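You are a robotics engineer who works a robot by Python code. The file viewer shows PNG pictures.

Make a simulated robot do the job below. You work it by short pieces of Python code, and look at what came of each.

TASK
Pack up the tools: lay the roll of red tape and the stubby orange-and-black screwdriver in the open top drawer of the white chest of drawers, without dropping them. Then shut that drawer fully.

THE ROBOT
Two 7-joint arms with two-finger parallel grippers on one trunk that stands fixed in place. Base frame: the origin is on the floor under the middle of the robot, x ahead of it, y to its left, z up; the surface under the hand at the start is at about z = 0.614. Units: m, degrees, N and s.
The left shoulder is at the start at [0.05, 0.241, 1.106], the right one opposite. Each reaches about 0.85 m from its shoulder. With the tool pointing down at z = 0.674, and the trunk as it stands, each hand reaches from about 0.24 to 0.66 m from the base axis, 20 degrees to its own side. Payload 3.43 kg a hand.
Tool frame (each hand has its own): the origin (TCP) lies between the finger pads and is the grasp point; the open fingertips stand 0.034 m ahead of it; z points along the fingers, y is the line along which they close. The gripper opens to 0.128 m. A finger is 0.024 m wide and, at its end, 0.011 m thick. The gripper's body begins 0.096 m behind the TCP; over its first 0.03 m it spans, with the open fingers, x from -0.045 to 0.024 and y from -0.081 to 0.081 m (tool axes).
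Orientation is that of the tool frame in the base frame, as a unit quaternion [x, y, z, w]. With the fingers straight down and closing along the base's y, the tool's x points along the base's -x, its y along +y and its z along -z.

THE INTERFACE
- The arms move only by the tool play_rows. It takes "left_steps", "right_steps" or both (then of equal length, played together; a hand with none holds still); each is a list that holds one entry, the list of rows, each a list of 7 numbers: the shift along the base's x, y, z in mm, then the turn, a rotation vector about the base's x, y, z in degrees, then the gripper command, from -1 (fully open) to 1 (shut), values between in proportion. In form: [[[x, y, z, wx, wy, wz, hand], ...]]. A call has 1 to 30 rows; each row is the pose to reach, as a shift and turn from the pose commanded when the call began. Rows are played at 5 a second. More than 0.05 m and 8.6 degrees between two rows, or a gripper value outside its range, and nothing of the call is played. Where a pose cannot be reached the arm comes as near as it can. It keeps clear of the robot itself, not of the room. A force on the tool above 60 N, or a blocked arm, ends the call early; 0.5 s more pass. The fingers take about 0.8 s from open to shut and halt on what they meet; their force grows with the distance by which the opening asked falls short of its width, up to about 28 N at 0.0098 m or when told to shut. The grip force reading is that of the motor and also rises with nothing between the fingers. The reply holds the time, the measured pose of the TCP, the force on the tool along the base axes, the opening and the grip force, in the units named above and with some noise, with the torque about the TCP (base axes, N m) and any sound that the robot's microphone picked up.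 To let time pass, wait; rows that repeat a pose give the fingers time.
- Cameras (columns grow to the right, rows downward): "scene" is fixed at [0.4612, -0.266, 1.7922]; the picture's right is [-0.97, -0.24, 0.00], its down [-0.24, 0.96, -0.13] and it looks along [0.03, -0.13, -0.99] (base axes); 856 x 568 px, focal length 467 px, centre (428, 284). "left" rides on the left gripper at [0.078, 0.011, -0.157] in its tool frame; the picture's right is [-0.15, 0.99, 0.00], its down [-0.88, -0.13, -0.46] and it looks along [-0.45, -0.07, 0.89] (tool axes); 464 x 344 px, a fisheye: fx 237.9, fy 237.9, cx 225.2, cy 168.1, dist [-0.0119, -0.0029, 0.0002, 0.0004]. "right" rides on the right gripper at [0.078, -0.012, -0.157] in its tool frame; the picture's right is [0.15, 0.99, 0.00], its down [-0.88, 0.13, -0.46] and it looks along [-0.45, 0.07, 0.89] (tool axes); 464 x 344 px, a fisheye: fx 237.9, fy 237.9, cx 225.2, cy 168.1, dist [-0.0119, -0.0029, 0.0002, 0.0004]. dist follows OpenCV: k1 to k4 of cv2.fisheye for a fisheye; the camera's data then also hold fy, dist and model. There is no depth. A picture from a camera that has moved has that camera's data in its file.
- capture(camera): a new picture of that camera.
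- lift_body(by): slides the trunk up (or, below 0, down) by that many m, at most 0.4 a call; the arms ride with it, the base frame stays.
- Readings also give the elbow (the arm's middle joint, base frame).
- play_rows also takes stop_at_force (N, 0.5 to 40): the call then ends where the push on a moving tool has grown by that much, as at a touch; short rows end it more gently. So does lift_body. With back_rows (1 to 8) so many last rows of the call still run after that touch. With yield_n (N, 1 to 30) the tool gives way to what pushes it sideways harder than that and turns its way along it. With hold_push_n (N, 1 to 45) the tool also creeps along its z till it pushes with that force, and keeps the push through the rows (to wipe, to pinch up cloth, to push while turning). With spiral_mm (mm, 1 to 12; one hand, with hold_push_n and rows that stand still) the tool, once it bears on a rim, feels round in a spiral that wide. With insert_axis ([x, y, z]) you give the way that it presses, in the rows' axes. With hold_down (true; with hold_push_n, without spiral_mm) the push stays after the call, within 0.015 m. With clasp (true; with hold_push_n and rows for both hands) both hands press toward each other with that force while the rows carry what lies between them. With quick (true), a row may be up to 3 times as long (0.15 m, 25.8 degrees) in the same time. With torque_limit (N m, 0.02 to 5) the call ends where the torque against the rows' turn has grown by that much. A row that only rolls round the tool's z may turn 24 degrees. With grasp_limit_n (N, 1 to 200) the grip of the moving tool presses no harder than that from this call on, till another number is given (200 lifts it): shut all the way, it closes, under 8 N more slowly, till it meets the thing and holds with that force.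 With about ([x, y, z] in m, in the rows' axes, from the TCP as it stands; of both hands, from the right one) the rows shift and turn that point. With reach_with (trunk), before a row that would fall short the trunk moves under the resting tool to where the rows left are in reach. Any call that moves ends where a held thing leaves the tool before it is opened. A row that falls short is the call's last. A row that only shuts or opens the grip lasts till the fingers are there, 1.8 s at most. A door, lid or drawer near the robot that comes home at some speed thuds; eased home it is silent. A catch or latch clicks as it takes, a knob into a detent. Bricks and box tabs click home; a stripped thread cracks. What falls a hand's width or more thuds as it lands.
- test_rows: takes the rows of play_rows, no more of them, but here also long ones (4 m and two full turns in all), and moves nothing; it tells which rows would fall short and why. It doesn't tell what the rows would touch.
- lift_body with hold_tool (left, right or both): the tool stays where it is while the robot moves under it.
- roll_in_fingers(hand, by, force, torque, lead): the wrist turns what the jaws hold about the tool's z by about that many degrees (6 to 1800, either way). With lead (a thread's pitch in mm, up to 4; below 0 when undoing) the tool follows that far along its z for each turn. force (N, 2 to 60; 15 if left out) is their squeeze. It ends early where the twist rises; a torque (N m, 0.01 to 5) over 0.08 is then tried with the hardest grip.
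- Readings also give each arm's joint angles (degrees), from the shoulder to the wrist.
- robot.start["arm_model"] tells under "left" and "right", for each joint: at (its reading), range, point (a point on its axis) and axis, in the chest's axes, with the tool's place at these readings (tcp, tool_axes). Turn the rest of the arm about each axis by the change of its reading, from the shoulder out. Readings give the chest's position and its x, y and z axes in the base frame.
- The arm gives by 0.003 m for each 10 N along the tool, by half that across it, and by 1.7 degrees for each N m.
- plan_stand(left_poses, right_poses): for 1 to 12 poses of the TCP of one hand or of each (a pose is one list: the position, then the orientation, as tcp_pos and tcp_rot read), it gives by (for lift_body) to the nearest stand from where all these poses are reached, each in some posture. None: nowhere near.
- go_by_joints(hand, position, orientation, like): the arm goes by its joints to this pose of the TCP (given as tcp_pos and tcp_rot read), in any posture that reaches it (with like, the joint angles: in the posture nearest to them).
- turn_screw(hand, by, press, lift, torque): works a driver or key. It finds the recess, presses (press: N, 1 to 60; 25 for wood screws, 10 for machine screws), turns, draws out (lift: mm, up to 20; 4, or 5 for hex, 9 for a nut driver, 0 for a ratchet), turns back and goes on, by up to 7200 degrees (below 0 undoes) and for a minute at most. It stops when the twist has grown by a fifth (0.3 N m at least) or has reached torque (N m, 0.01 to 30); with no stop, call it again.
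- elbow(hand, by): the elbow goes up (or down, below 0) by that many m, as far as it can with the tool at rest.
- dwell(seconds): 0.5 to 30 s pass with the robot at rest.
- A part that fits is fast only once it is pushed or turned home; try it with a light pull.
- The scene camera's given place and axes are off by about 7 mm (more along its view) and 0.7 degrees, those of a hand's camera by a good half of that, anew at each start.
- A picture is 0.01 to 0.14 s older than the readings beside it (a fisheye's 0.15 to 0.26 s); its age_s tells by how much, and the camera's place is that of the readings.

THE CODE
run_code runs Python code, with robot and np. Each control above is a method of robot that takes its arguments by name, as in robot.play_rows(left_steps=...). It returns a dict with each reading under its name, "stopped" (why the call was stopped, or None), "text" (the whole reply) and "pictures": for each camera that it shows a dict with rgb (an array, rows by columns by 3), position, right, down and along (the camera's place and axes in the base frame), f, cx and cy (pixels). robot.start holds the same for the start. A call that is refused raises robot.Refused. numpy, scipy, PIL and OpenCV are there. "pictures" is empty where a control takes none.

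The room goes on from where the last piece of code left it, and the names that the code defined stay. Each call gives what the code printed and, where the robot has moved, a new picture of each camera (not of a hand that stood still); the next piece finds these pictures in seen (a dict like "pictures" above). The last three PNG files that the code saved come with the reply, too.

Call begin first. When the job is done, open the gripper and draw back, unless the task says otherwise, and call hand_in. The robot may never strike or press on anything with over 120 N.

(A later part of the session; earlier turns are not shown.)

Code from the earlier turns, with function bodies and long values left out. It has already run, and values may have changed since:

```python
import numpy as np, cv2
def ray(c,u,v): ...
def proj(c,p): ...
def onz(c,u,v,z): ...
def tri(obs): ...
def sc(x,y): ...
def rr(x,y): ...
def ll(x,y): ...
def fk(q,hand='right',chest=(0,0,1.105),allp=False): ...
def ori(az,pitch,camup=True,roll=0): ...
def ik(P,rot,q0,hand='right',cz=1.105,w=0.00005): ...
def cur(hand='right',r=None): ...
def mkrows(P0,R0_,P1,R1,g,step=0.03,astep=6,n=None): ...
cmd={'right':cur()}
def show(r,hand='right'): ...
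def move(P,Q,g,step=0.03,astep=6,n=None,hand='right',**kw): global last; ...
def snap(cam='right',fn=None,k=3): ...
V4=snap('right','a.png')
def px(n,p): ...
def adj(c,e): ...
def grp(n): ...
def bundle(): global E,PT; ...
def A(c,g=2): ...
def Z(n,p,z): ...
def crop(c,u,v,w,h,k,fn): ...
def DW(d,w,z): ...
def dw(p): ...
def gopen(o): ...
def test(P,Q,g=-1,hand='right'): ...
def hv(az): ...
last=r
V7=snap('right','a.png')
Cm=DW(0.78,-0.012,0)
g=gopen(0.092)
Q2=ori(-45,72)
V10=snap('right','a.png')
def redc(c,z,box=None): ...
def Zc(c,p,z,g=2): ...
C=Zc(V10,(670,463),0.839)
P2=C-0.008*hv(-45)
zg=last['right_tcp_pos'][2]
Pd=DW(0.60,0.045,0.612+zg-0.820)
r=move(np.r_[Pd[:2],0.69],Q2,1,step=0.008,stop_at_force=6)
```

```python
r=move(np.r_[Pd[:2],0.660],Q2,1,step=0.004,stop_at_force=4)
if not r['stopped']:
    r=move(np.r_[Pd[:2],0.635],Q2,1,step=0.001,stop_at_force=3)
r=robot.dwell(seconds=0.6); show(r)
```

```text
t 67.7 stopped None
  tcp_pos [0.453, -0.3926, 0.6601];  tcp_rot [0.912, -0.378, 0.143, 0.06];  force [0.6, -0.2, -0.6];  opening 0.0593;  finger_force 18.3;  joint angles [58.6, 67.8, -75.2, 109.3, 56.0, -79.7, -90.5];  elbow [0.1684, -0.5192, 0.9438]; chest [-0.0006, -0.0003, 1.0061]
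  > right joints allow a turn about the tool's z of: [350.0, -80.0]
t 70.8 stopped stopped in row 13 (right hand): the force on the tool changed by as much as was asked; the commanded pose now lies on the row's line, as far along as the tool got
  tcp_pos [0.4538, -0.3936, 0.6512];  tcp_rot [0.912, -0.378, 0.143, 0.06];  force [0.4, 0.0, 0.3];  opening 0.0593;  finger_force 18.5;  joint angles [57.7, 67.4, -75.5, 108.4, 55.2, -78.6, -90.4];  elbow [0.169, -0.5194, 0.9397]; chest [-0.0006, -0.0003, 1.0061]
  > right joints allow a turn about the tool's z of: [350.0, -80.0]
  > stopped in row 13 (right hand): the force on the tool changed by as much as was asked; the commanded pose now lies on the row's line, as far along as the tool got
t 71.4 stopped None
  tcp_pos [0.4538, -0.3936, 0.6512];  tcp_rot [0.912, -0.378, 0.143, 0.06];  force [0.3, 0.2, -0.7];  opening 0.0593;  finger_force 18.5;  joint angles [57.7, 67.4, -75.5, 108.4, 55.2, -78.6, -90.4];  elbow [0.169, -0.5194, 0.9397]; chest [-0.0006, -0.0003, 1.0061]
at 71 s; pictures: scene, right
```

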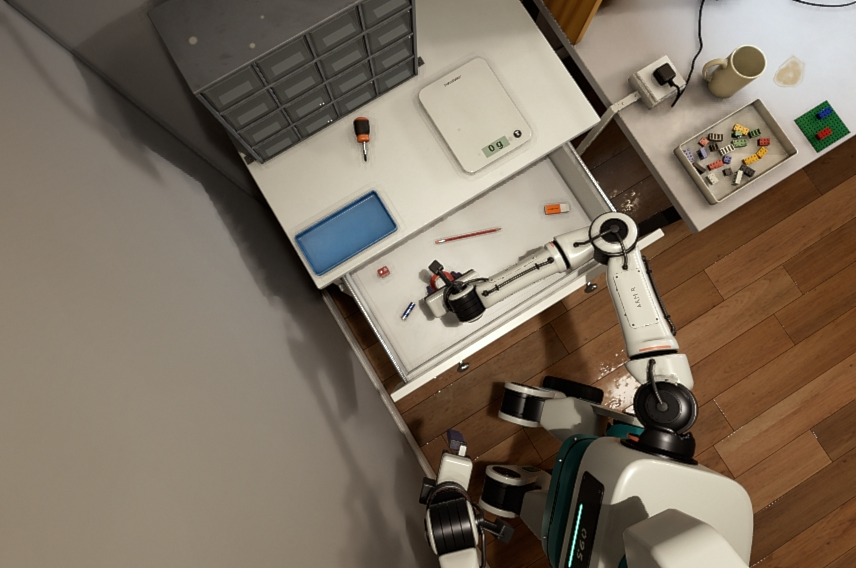

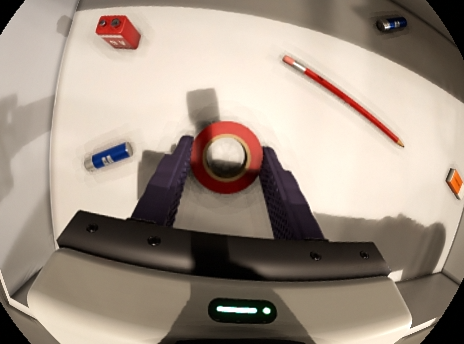

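```python
cmd['right']=(cur()[0],Q2)
Pr=cmd['right'][0]+[0,0,-0.0012]
r=move(Pr,Q2,1,n=3)
g=gopen(0.085)
r=move(Pr,Q2,g,n=6)
r=move(Pr+[0,0,0.04],Q2,g,step=0.008)
V14=snap('right','a.png')
r=move(np.r_[Pr[:2],0.90],Q2,g,step=0.02)
```

```text
t 72.4 stopped None
  tcp_pos [0.4533, -0.3935, 0.6512];  tcp_rot [0.912, -0.379, 0.143, 0.061];  force [1.4, -0.6, 2.5];  opening 0.0593;  finger_force 18.4;  joint angles [57.6, 67.4, -75.5, 108.5, 55.2, -78.5, -90.4];  elbow [0.1664, -0.5205, 0.9386]; chest [-0.0007, -0.0002, 1.0061]
  > right joints allow a turn about the tool's z of: [350.0, -80.0]
t 74.2 stopped None
  tcp_pos [0.4545, -0.3923, 0.6516];  tcp_rot [0.912, -0.379, 0.144, 0.06];  force [-1.0, -0.4, 1.4];  opening 0.0854;  finger_force 0.0;  joint angles [57.5, 67.5, -75.5, 108.5, 55.1, -78.4, -90.4];  elbow [0.167, -0.5201, 0.9363]; chest [-0.0007, -0.0003, 1.0061]
  > right joints allow a turn about the tool's z of: [350.0, -80.0]
t 75.7 stopped None
  tcp_pos [0.4528, -0.3932, 0.6903];  tcp_rot [0.912, -0.379, 0.144, 0.06];  force [-0.4, 0.3, 0.4];  opening 0.0855;  finger_force 0.1;  joint angles [60.9, 69.1, -72.7, 111.3, 58.9, -83.5, -91.8];  elbow [0.1652, -0.5255, 0.9452]; chest [-0.0006, -0.0002, 1.0061]
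  > right joints allow a turn about the tool's z of: [270.0, -80.0]
t 78.4 stopped None
  tcp_pos [0.4515, -0.3927, 0.8998];  tcp_rot [0.912, -0.378, 0.144, 0.06];  force [-0.6, -0.1, 1.4];  opening 0.0855;  finger_force 0.0;  joint angles [85.2, 66.4, -61.3, 109.7, 77.3, -112.1, -98.4];  elbow [0.1918, -0.5181, 1.0039]; chest [-0.0001, -0.0005, 1.0045]
  > right joints allow a turn about the tool's z of: [270.0, -70.0]
at 78 s; pictures: scene, right, a.png
```

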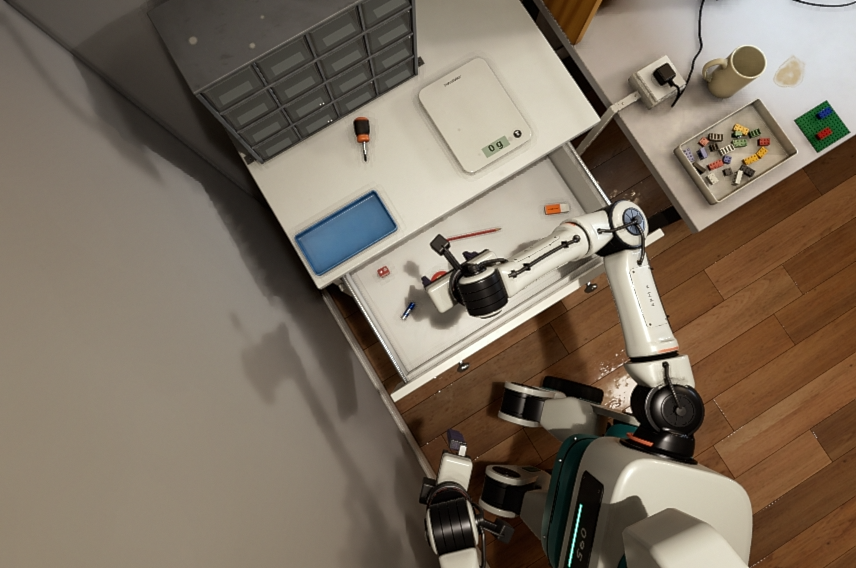

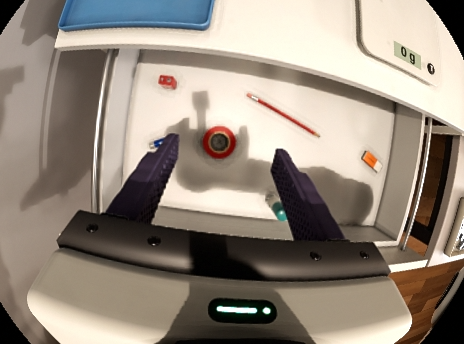

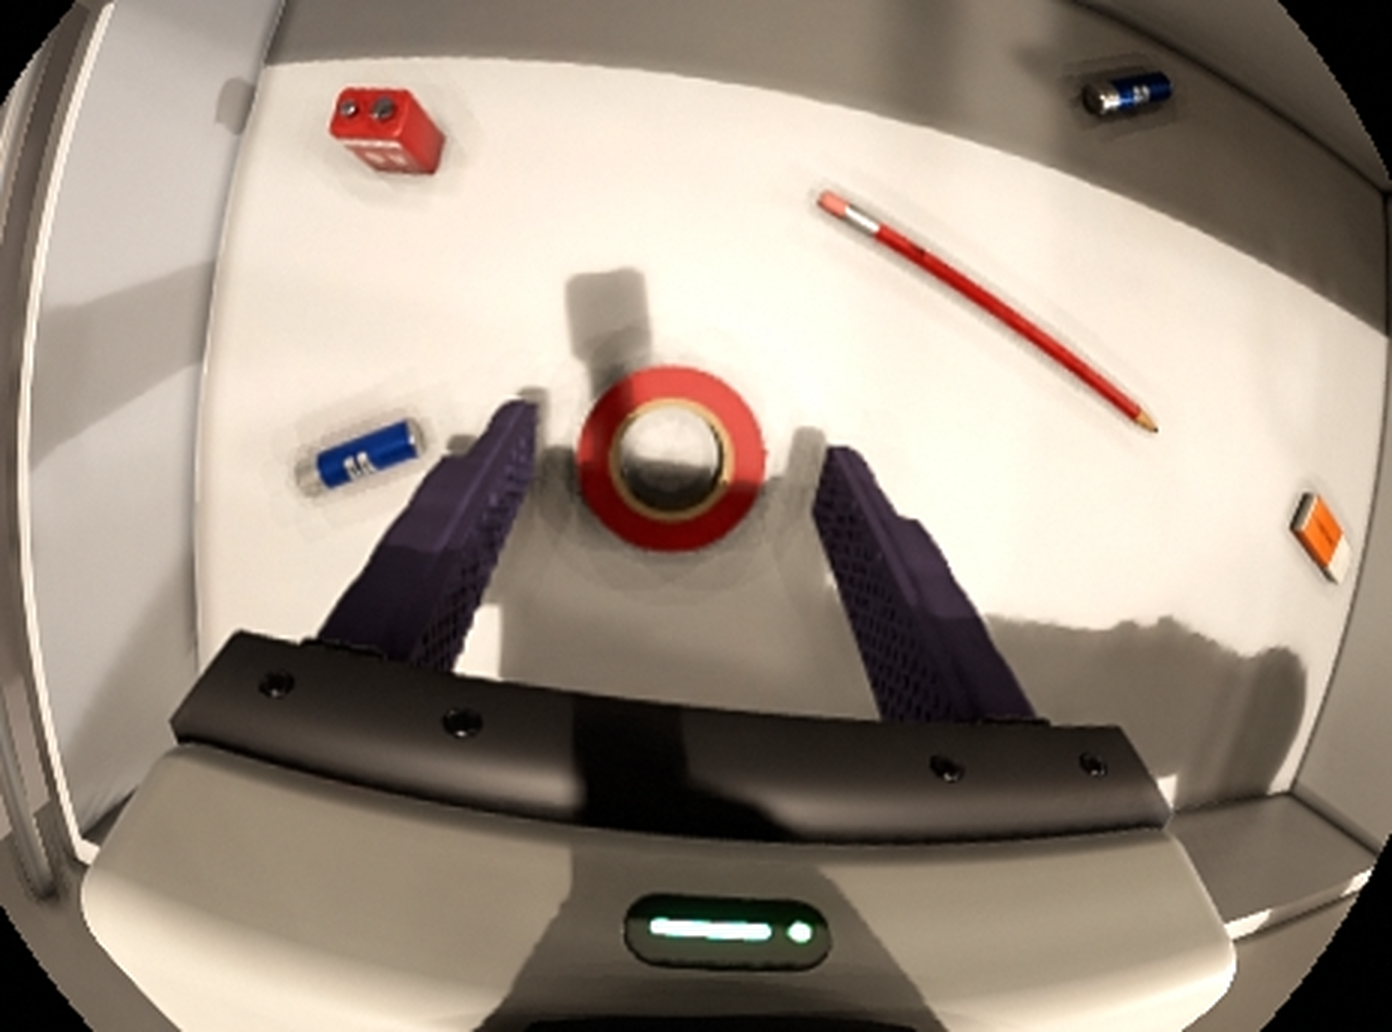

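```python
g=gopen(0.07)
r=move([0.62,-0.58,0.91],ori(-55,30),g,step=0.025,astep=5)
W=np.array([0.712,-0.671,0.8505])
for a,p in ((-66,28),(-63,30),(-60,30),(-57,30)):
    print(a,p); test(W-0.0214*hv(a),ori(a,p),g)
robot.dwell(seconds=0.5)
V15=snap('right','a.png')
```

```text
t 80.9 stopped None
  tcp_pos [0.6187, -0.583, 0.9123];  tcp_rot [0.768, -0.398, 0.445, 0.231];  force [-0.8, -0.6, -0.3];  opening 0.0702;  finger_force 0.0;  joint angles [80.2, 60.8, -72.2, 82.8, 26.0, -82.1, -104.6];  elbow [0.2174, -0.5013, 0.9834]; chest [0.0001, 0.0004, 1.0086]
  > right joints allow a turn about the tool's z of: [360.0, -70.0]
-66 28
every row is in reach
-63 30
every row is in reach
-60 30
every row is in reach
-57 30
every row is in reach
at 81 s; pictures: scene, right, a.png
```

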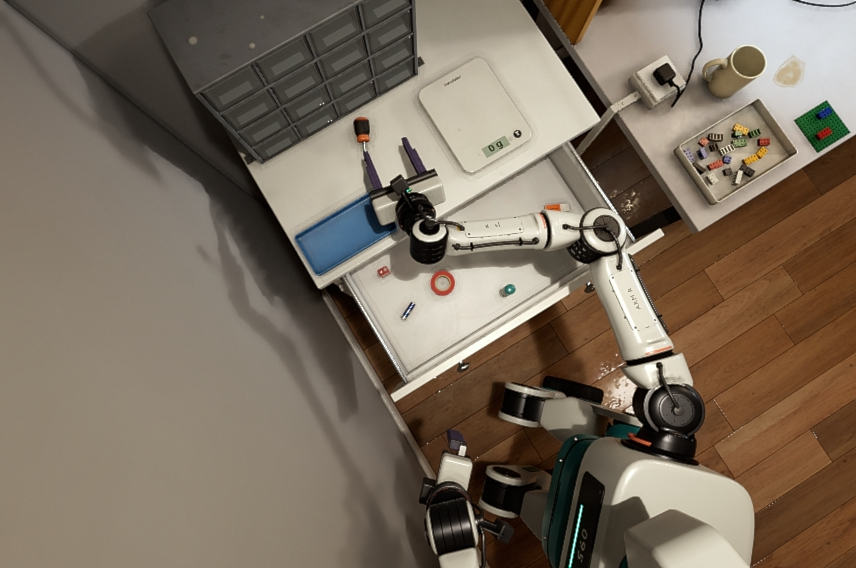

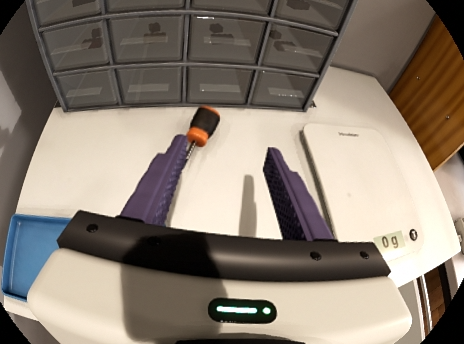

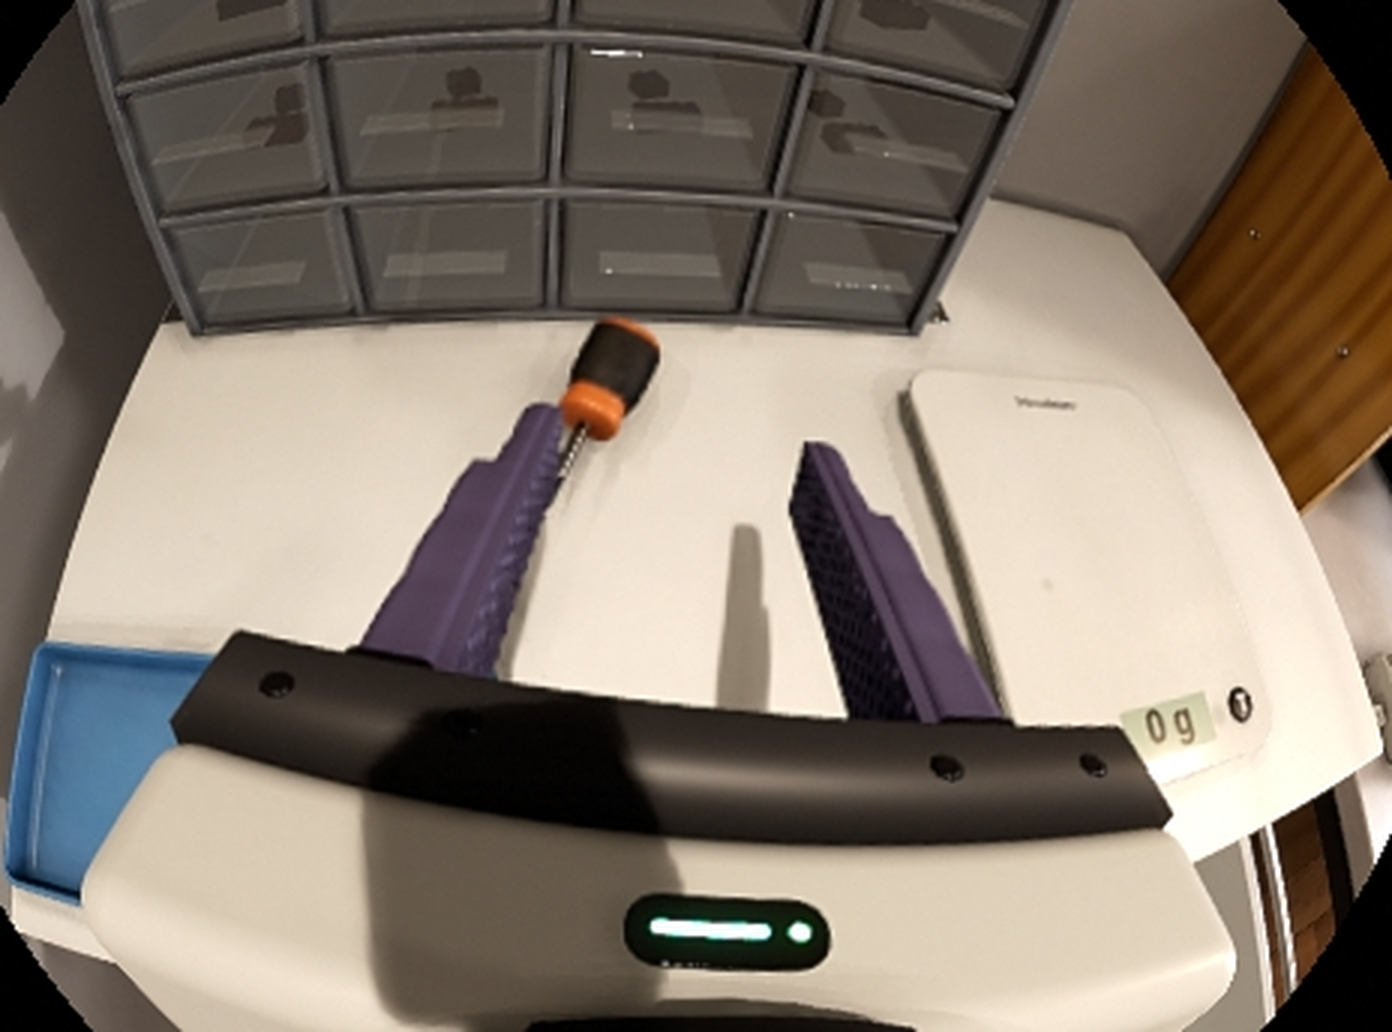

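```python
def T(*obs):
    p,e=tri([(adj(c,E[g_]),(u+.5)/3-.5,(v+.5)/3-.5) for c,(u,v),g_ in obs]); return dw(p),e
print(T((V15,(506,272),2),(V7,(1020,388),2),(V4,(572,289),2)))
print(T((V15,(505,251),2),(V7,(1024,357),2),(V4,(579,270),2)))
azs=-64;Qs=ori(azs,29);hs=hv(azs); g=gopen(0.06)
Ps=W-0.023*hs
r=move(Ps+[0,0,0.035]-0.02*hs,Qs,g,step=0.012,astep=3)
robot.dwell(seconds=0.5)
V16=snap('right','a.png')
```

```text
(array([1.0069, 0.084 , 0.8609]), [0.0005, 0.0012, 0.0011])
(array([1.0174, 0.0858, 0.8652]), [0.0001, 0.0014, 0.0014])
t 83.4 stopped None
  tcp_pos [0.6929, -0.6329, 0.8844];  tcp_rot [0.73, -0.457, 0.432, 0.269];  force [0.4, -0.7, 0.3];  opening 0.0603;  finger_force 0.1;  joint angles [83.3, 38.6, -73.4, 38.3, 20.2, -68.0, -107.2];  elbow [0.3036, -0.4223, 0.9815]; chest [0.0, 0.0004, 1.0086]
  > right joints allow a turn about the tool's z of: [300.0, -70.0]
at 84 s; pictures: scene, right, a.png
```

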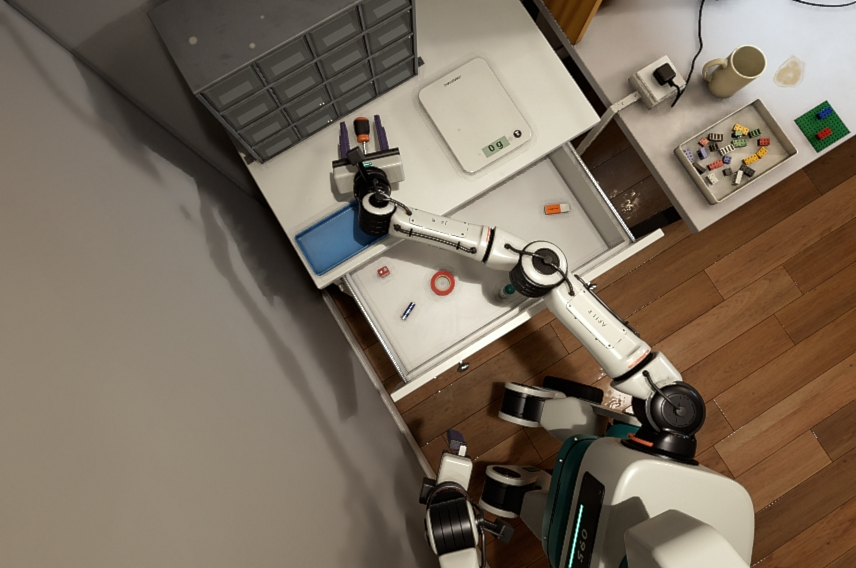

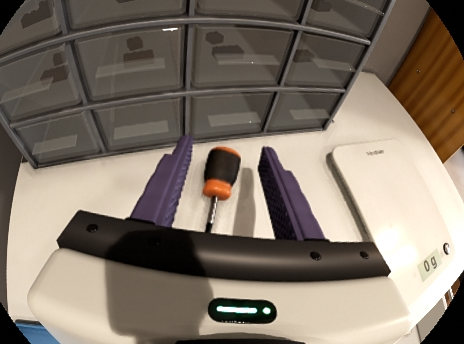

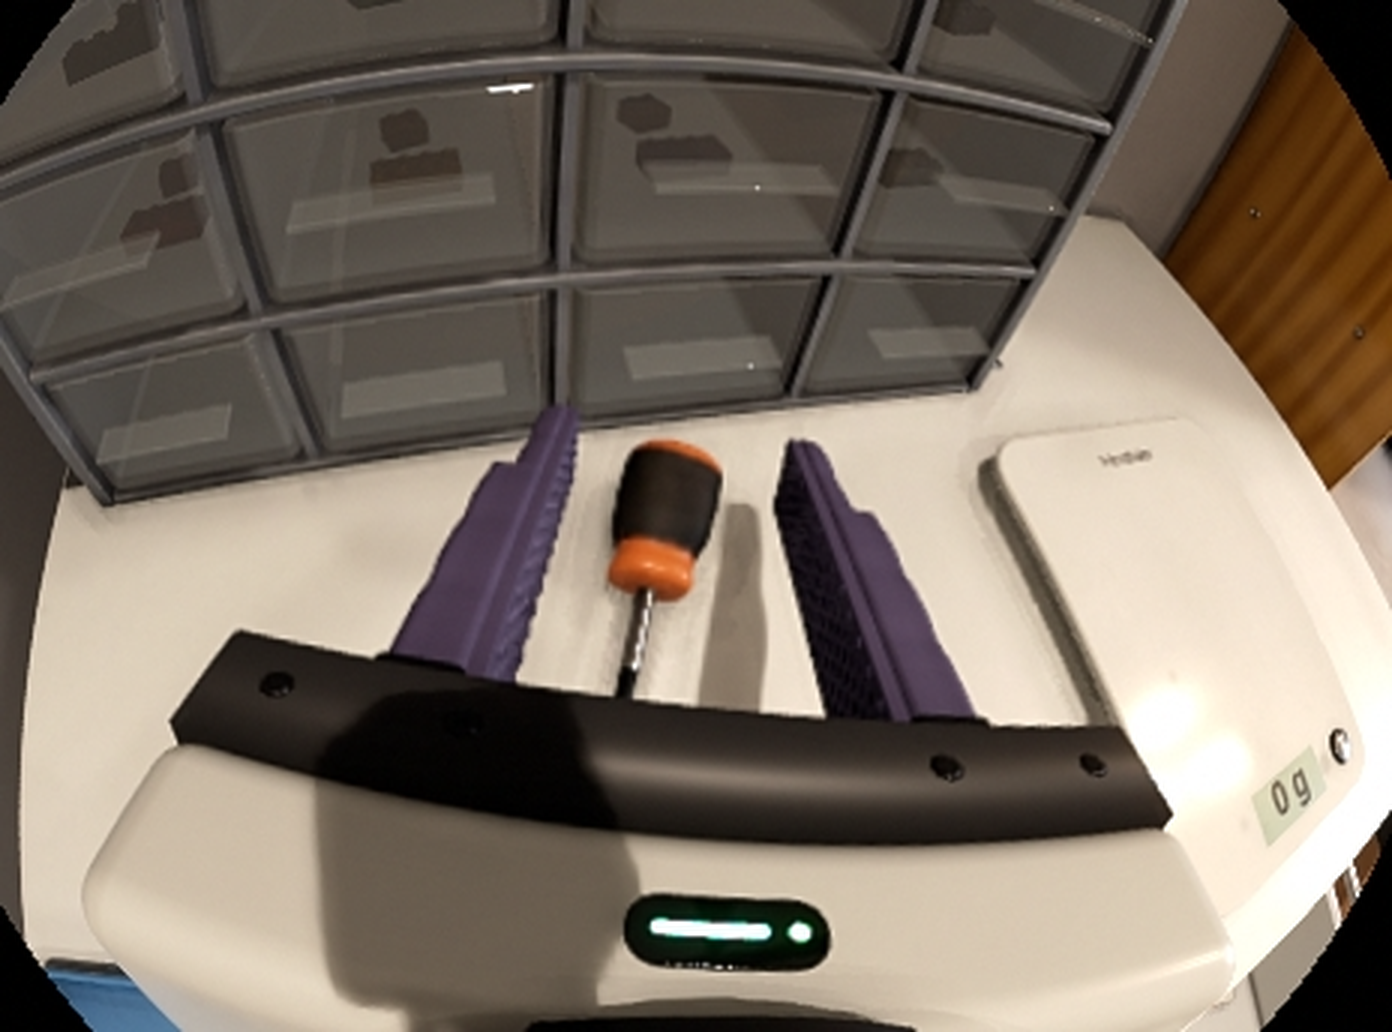

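```python
for n,p in dict(l=(613,510),r=(721,500),l2=(624,465),r2=(722,475),collarL=(610,573),collarR=(692,583)).items(): print(n,Zc(V16,p,0.836).round(4))
cmd['right']=(cur()[0],Qs)
g=gopen(0.056)
r=move(Ps+[0,0,0.004]-0.018*hs,Qs,g,step=0.005,stop_at_force=4)
if not r['stopped']:
    r=move(Ps,Qs,g,step=0.003,stop_at_force=4)
robot.dwell(seconds=0.5); print(Ps)
V17=snap('right','a.png')
```

```text
l [ 0.7226 -0.6511  0.836 ]
r [ 0.6943 -0.6762  0.836 ]
l2 [ 0.7298 -0.6692  0.836 ]
r2 [ 0.6991 -0.686   0.836 ]
collarL [ 0.7103 -0.6304  0.836 ]
collarR [ 0.6867 -0.6422  0.836 ]
t 85.6 stopped None
  tcp_pos [0.694, -0.6336, 0.8556];  tcp_rot [0.73, -0.457, 0.432, 0.269];  force [-0.7, -0.6, 0.2];  opening 0.0563;  finger_force 0.0;  joint angles [80.6, 37.8, -73.5, 36.3, 19.3, -65.4, -105.0];  elbow [0.3014, -0.4169, 0.9741]; chest [0.0001, 0.0004, 1.0086]
  > right joints allow a turn about the tool's z of: [290.0, -70.0]
t 87.5 stopped None
  tcp_pos [0.7031, -0.649, 0.8525];  tcp_rot [0.73, -0.457, 0.432, 0.268];  force [-0.2, 0.1, 1.0];  opening 0.0563;  finger_force 0.0;  joint angles [82.1, 32.4, -73.1, 23.0, 19.6, -58.0, -108.2];  elbow [0.3197, -0.3907, 0.9761]; chest [0.0001, 0.0004, 1.0086]
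  > right joints allow a turn about the tool's z of: [290.0, -60.0]
[ 0.70191746 -0.65032774  0.8505    ]
at 88 s; pictures: scene, right, a.png
```

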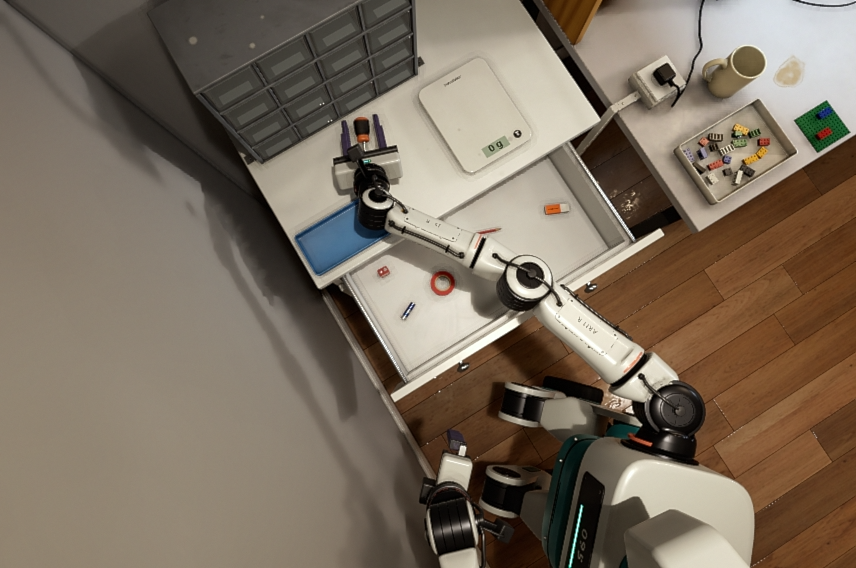

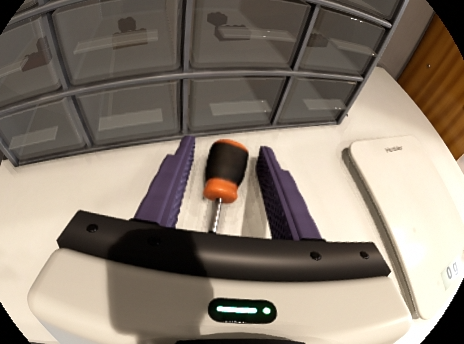

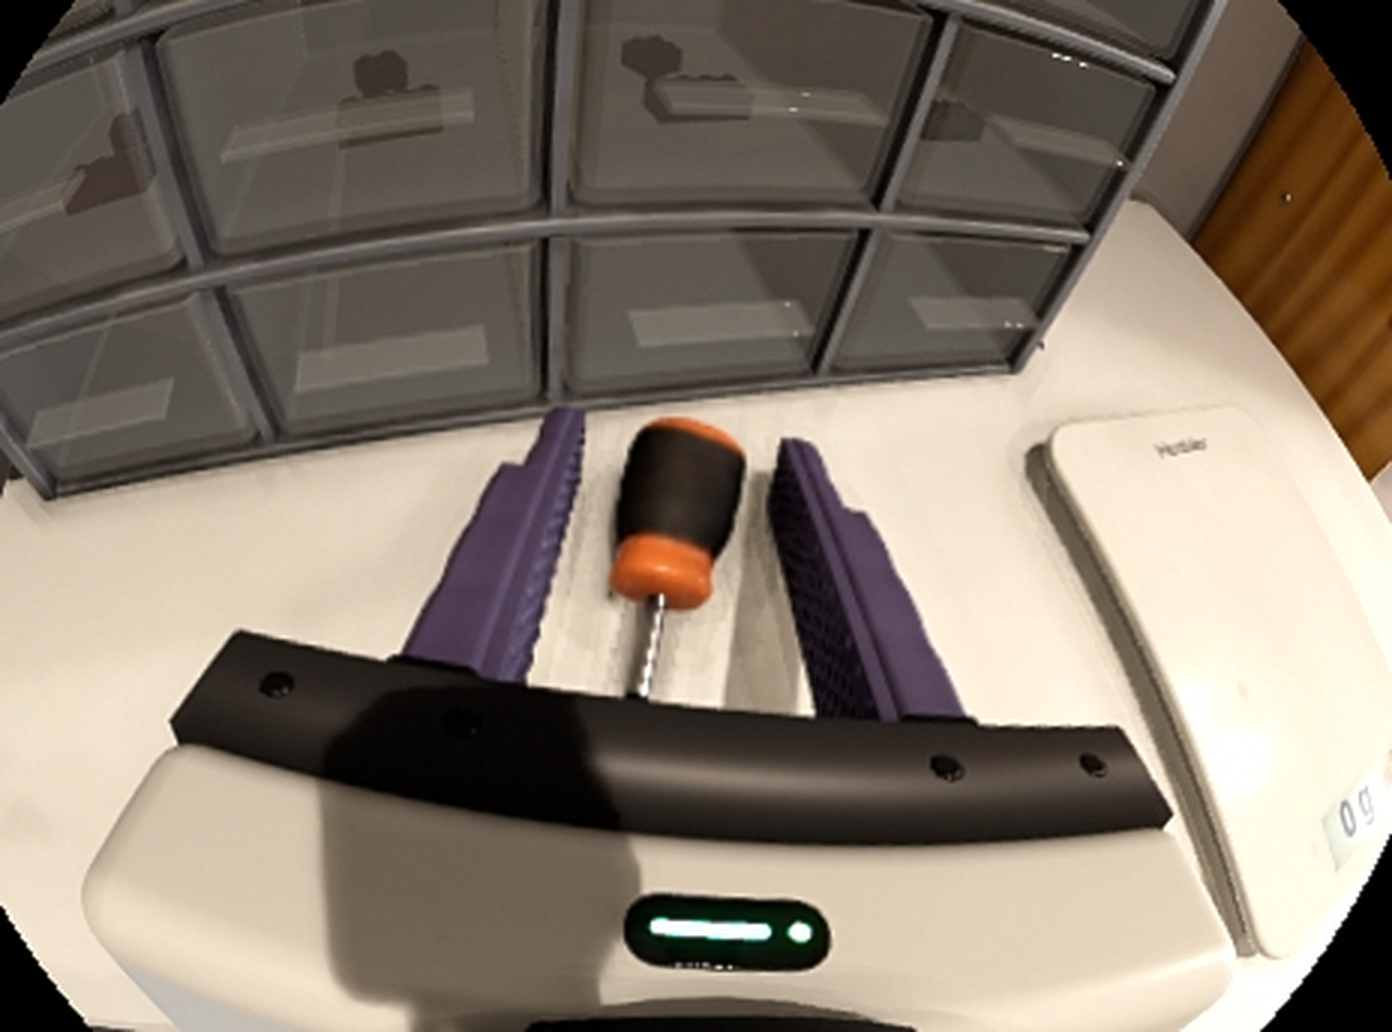

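```python
Ps2=Ps+[0,0,-0.0015]
r=move(Ps2,Qs,gopen(0.046),n=3)
r=move(Ps2,Qs,1,n=6,grasp_limit_n=24)
V18=snap('right','a.png'); zs=r['right_tcp_pos'][2]
if 0.026<r['right_opening']<0.037:
    r=move(Ps2+[0,0,0.008]-0.004*hs,Qs,1,step=0.003)
    r=move(Ps2+[0,0,0.03]-0.03*hs,Qs,1,step=0.007)
    V19=snap('right','b.png')
```

```text
t 88.9 stopped None
  tcp_pos [0.7021, -0.6493, 0.8499];  tcp_rot [0.73, -0.457, 0.432, 0.268];  force [0.5, 0.6, -0.6];  opening 0.0455;  finger_force 0.0;  joint angles [81.9, 32.4, -73.2, 23.0, 19.5, -57.9, -108.0];  elbow [0.3197, -0.3907, 0.9761]; chest [0.0001, 0.0004, 1.0086]
  > right joints allow a turn about the tool's z of: [290.0, -70.0]
t 90.9 stopped None
  tcp_pos [0.7018, -0.6491, 0.8506];  tcp_rot [0.73, -0.456, 0.433, 0.269];  force [-0.2, -0.3, 0.0];  opening 0.0355;  finger_force 21.5;  joint angles [81.8, 33.0, -73.2, 24.2, 19.5, -58.4, -107.7];  elbow [0.3201, -0.3913, 0.9777]; chest [0.0001, 0.0004, 1.0086]
  > right joints allow a turn about the tool's z of: [290.0, -70.0]
t 91.9 stopped None
  tcp_pos [0.7, -0.6462, 0.8582];  tcp_rot [0.731, -0.456, 0.433, 0.267];  force [-0.3, 0.2, -1.5];  opening 0.0355;  finger_force 21.8;  joint angles [81.8, 34.8, -73.0, 28.2, 19.5, -60.8, -107.5];  elbow [0.3148, -0.4017, 0.9779]; chest [0.0002, 0.0004, 1.0086]
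  > right joints allow a turn about the tool's z of: [290.0, -70.0]
t 93.8 stopped None
  tcp_pos [0.6891, -0.6215, 0.8802];  tcp_rot [0.73, -0.456, 0.432, 0.268];  force [1.2, -0.7, -0.9];  opening 0.0355;  finger_force 21.7;  joint angles [82.8, 40.3, -74.2, 43.2, 20.4, -70.7, -105.3];  elbow [0.2982, -0.4284, 0.9817]; chest [0.0006, -0.0007, 1.0052]
  > right joints allow a turn about the tool's z of: [300.0, -70.0]
at 94 s; pictures: scene, right, a.png, b.png
```

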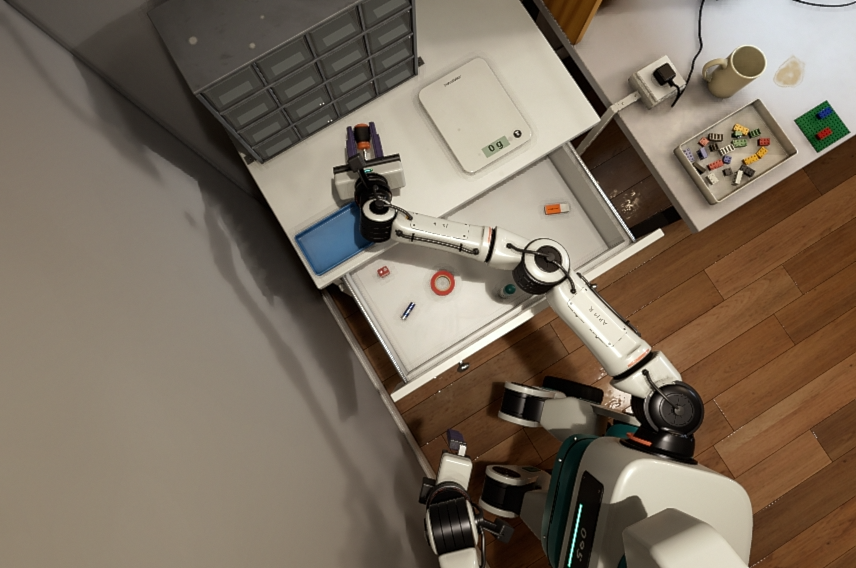

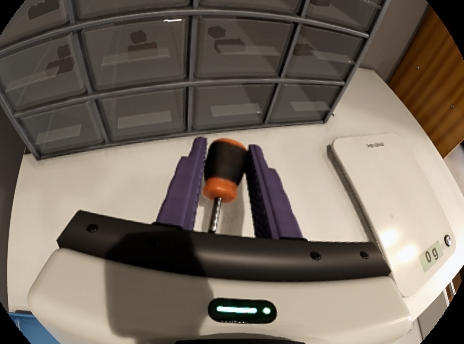

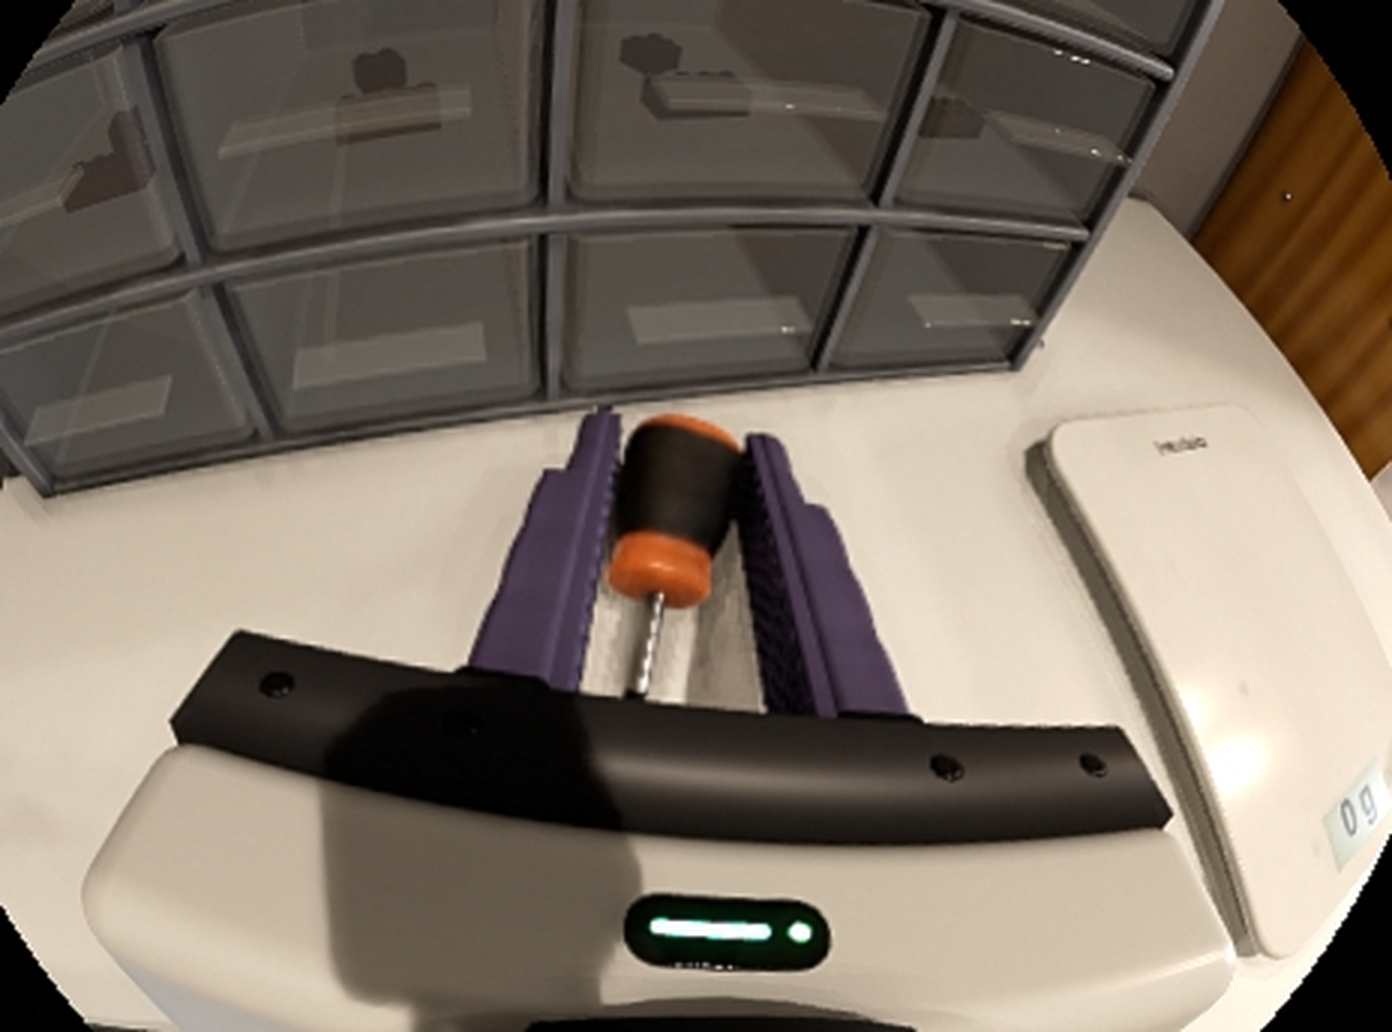

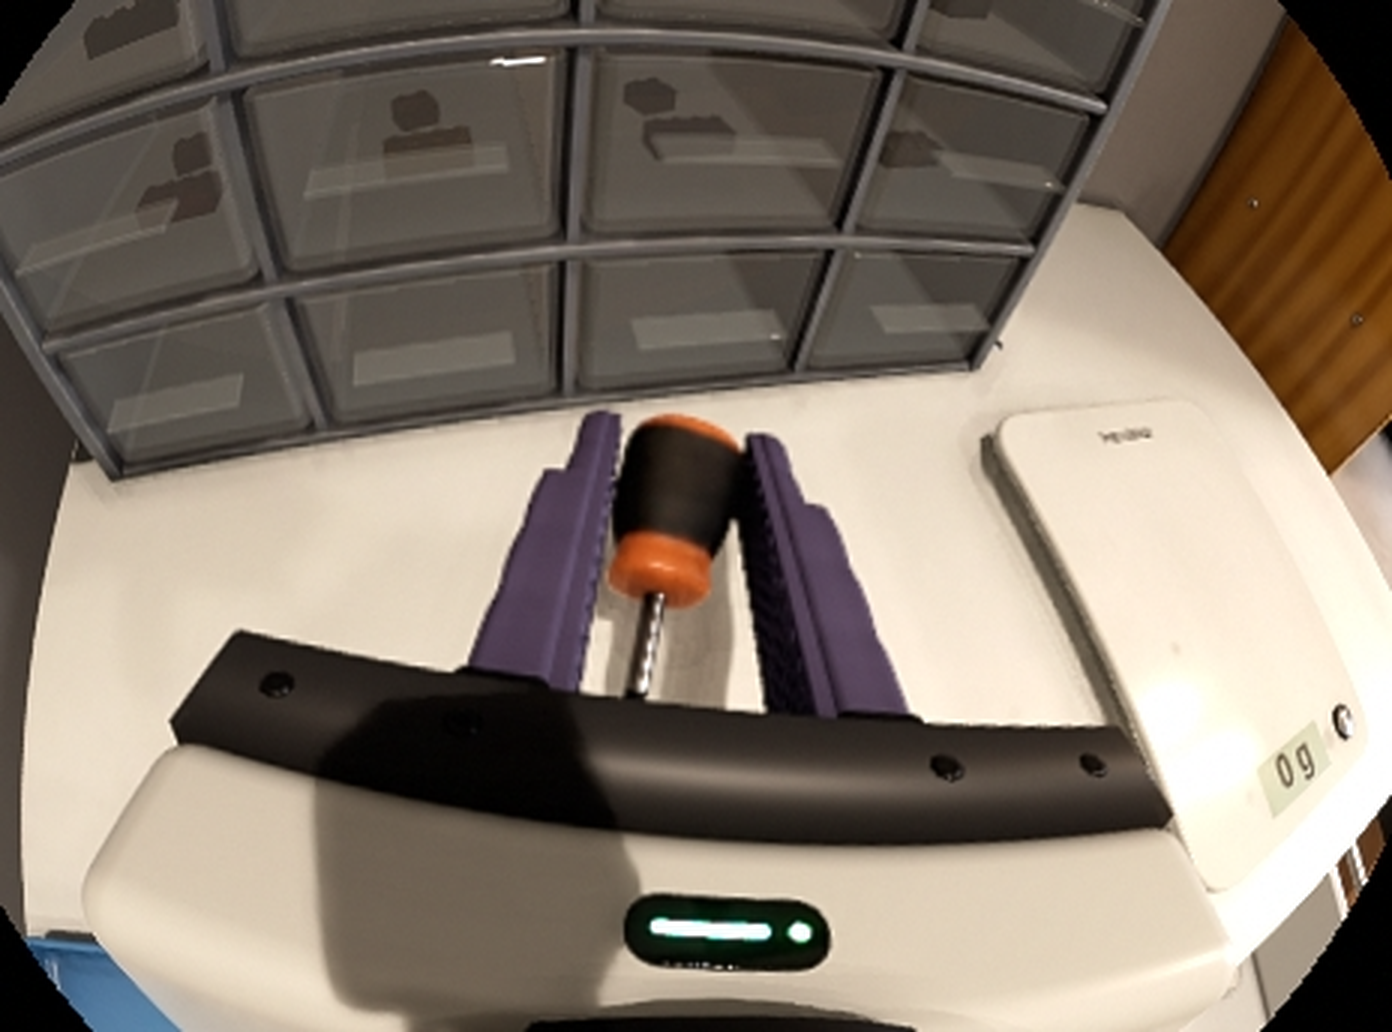

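```python
cmd['right']=(cur()[0],Qs)
Cm=DW(0.81,-0.012,0); Qp=ori(-40,29); Pp=Cm-0.023*hv(-40); Pp[2]=zs
test(Pp+[0,0,0.035],Qp,1)
r=move(Pp+[0,0,0.035],Qp,1,step=0.012,astep=3)
r=move(Pp+[0,0,0.007],Qp,1,step=0.007)
r=move(Pp+[0,0,-0.004],Qp,1,step=0.0008,stop_at_force=3)
V20=snap('right','a.png'); print(zs)
```

```text
every row is in reach
t 96.9 stopped None
  tcp_pos [0.5469, -0.5674, 0.8851];  tcp_rot [0.809, -0.296, 0.478, 0.174];  force [0.6, -0.6, -1.0];  opening 0.0355;  finger_force 22.4;  joint angles [76.3, 82.7, -76.3, 108.4, 29.9, -69.1, -102.9];  elbow [0.11, -0.5468, 0.9958]; chest [0.0003, -0.0005, 1.0054]
  > right joints allow a turn about the tool's z of: [280.0, -70.0]
t 98.4 stopped None
  tcp_pos [0.5456, -0.5682, 0.8578];  tcp_rot [0.809, -0.296, 0.478, 0.173];  force [-0.3, -0.1, -0.7];  opening 0.0355;  finger_force 22.1;  joint angles [73.2, 82.6, -78.0, 108.2, 26.4, -66.9, -98.8];  elbow [0.1067, -0.5444, 0.9928]; chest [0.0002, -0.0005, 1.0054]
  > right joints allow a turn about the tool's z of: [270.0, -70.0]
t 101.4 stopped stopped in row 12 (right hand): the force on the tool changed by as much as was asked; the commanded pose now lies on the row's line, as far along as the tool got
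  tcp_pos [0.5423, -0.5696, 0.8512];  tcp_rot [0.809, -0.295, 0.478, 0.173];  force [0.4, -0.5, 0.5];  opening 0.0355;  finger_force 21.8;  joint angles [72.2, 82.8, -78.3, 108.2, 25.4, -66.0, -97.7];  elbow [0.1061, -0.5448, 0.9918]; chest [0.0002, -0.0005, 1.0054]
  > right joints allow a turn about the tool's z of: [270.0, -70.0]
  > stopped in row 12 (right hand): the force on the tool changed by as much as was asked; the commanded pose now lies on the row's line, as far along as the tool got
0.8506
at 101 s; pictures: scene, right, a.png
```

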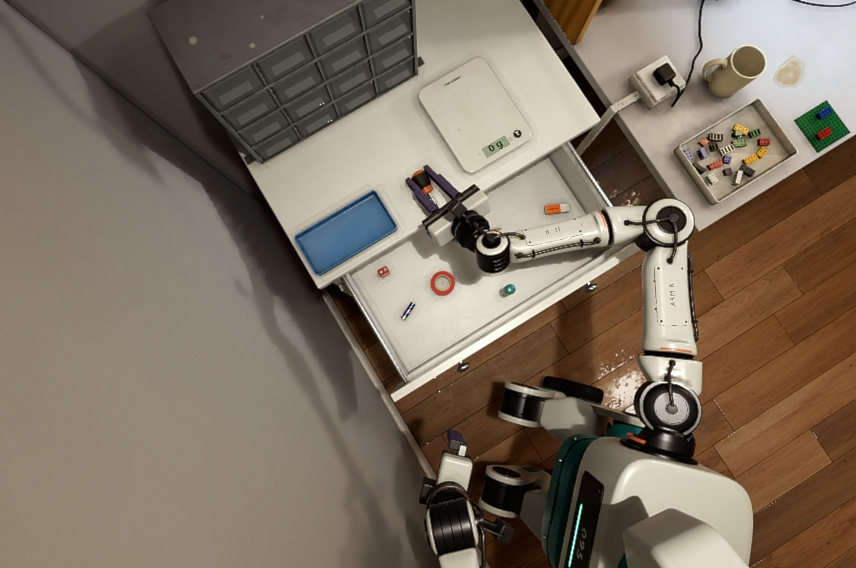

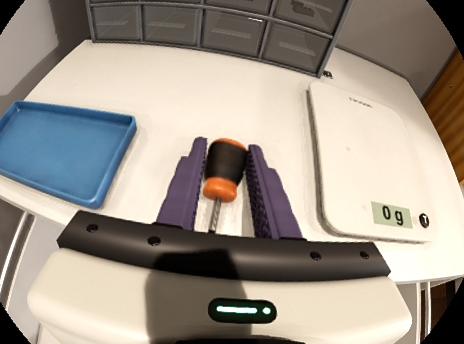

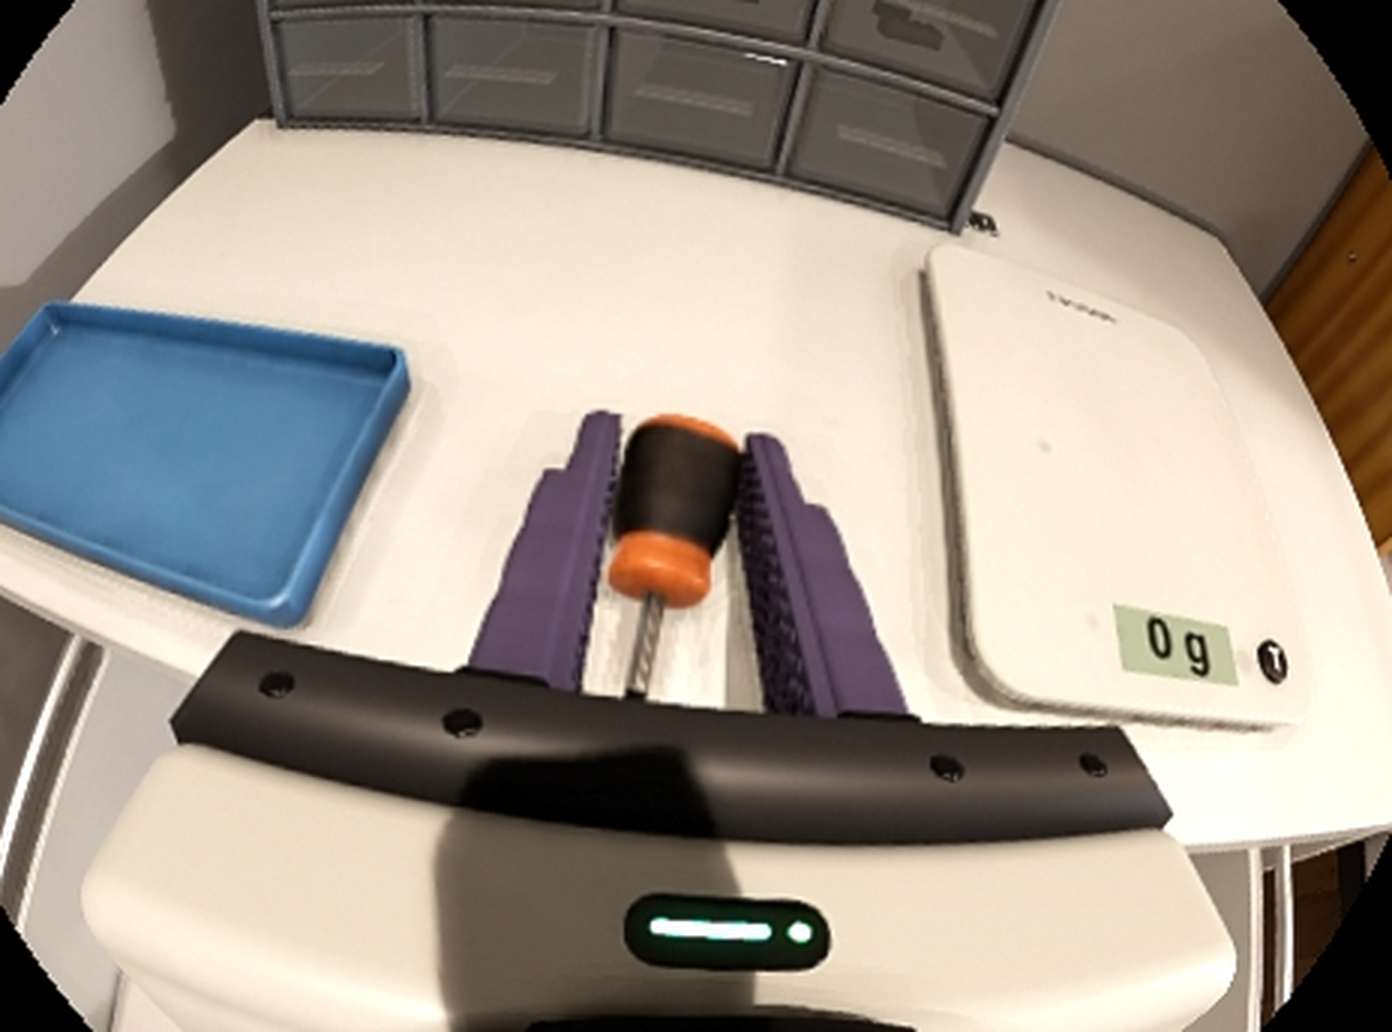

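```python
cmd['right']=(cur()[0],Qp)
r=move(cmd['right'][0],Qp,gopen(0.044),n=6)
r=move(cmd['right'][0],Qp,gopen(0.06),n=5)
V21=snap('right','a.png',2)
robot.dwell(seconds=1.5)
V22=snap('right','b.png',2)
```

```text
t 103.1 stopped None
  tcp_pos [0.5423, -0.5697, 0.8512];  tcp_rot [0.809, -0.295, 0.478, 0.173];  force [-0.1, -0.1, 0.3];  opening 0.0447;  finger_force 0.0;  joint angles [72.2, 82.8, -78.3, 108.2, 25.4, -66.0, -97.7];  elbow [0.1061, -0.5448, 0.9918]; chest [0.0002, -0.0005, 1.0054]
  > right joints allow a turn about the tool's z of: [270.0, -70.0]
t 104.7 stopped None
  tcp_pos [0.5423, -0.5697, 0.8512];  tcp_rot [0.809, -0.295, 0.478, 0.173];  force [0.0, 0.4, -0.3];  opening 0.0603;  finger_force 0.0;  joint angles [72.2, 82.8, -78.3, 108.2, 25.4, -66.0, -97.7];  elbow [0.1061, -0.5448, 0.9918]; chest [0.0002, -0.0005, 1.0054]
  > right joints allow a turn about the tool's z of: [270.0, -70.0]
at 106 s; pictures: scene, right, a.png, b.png
```

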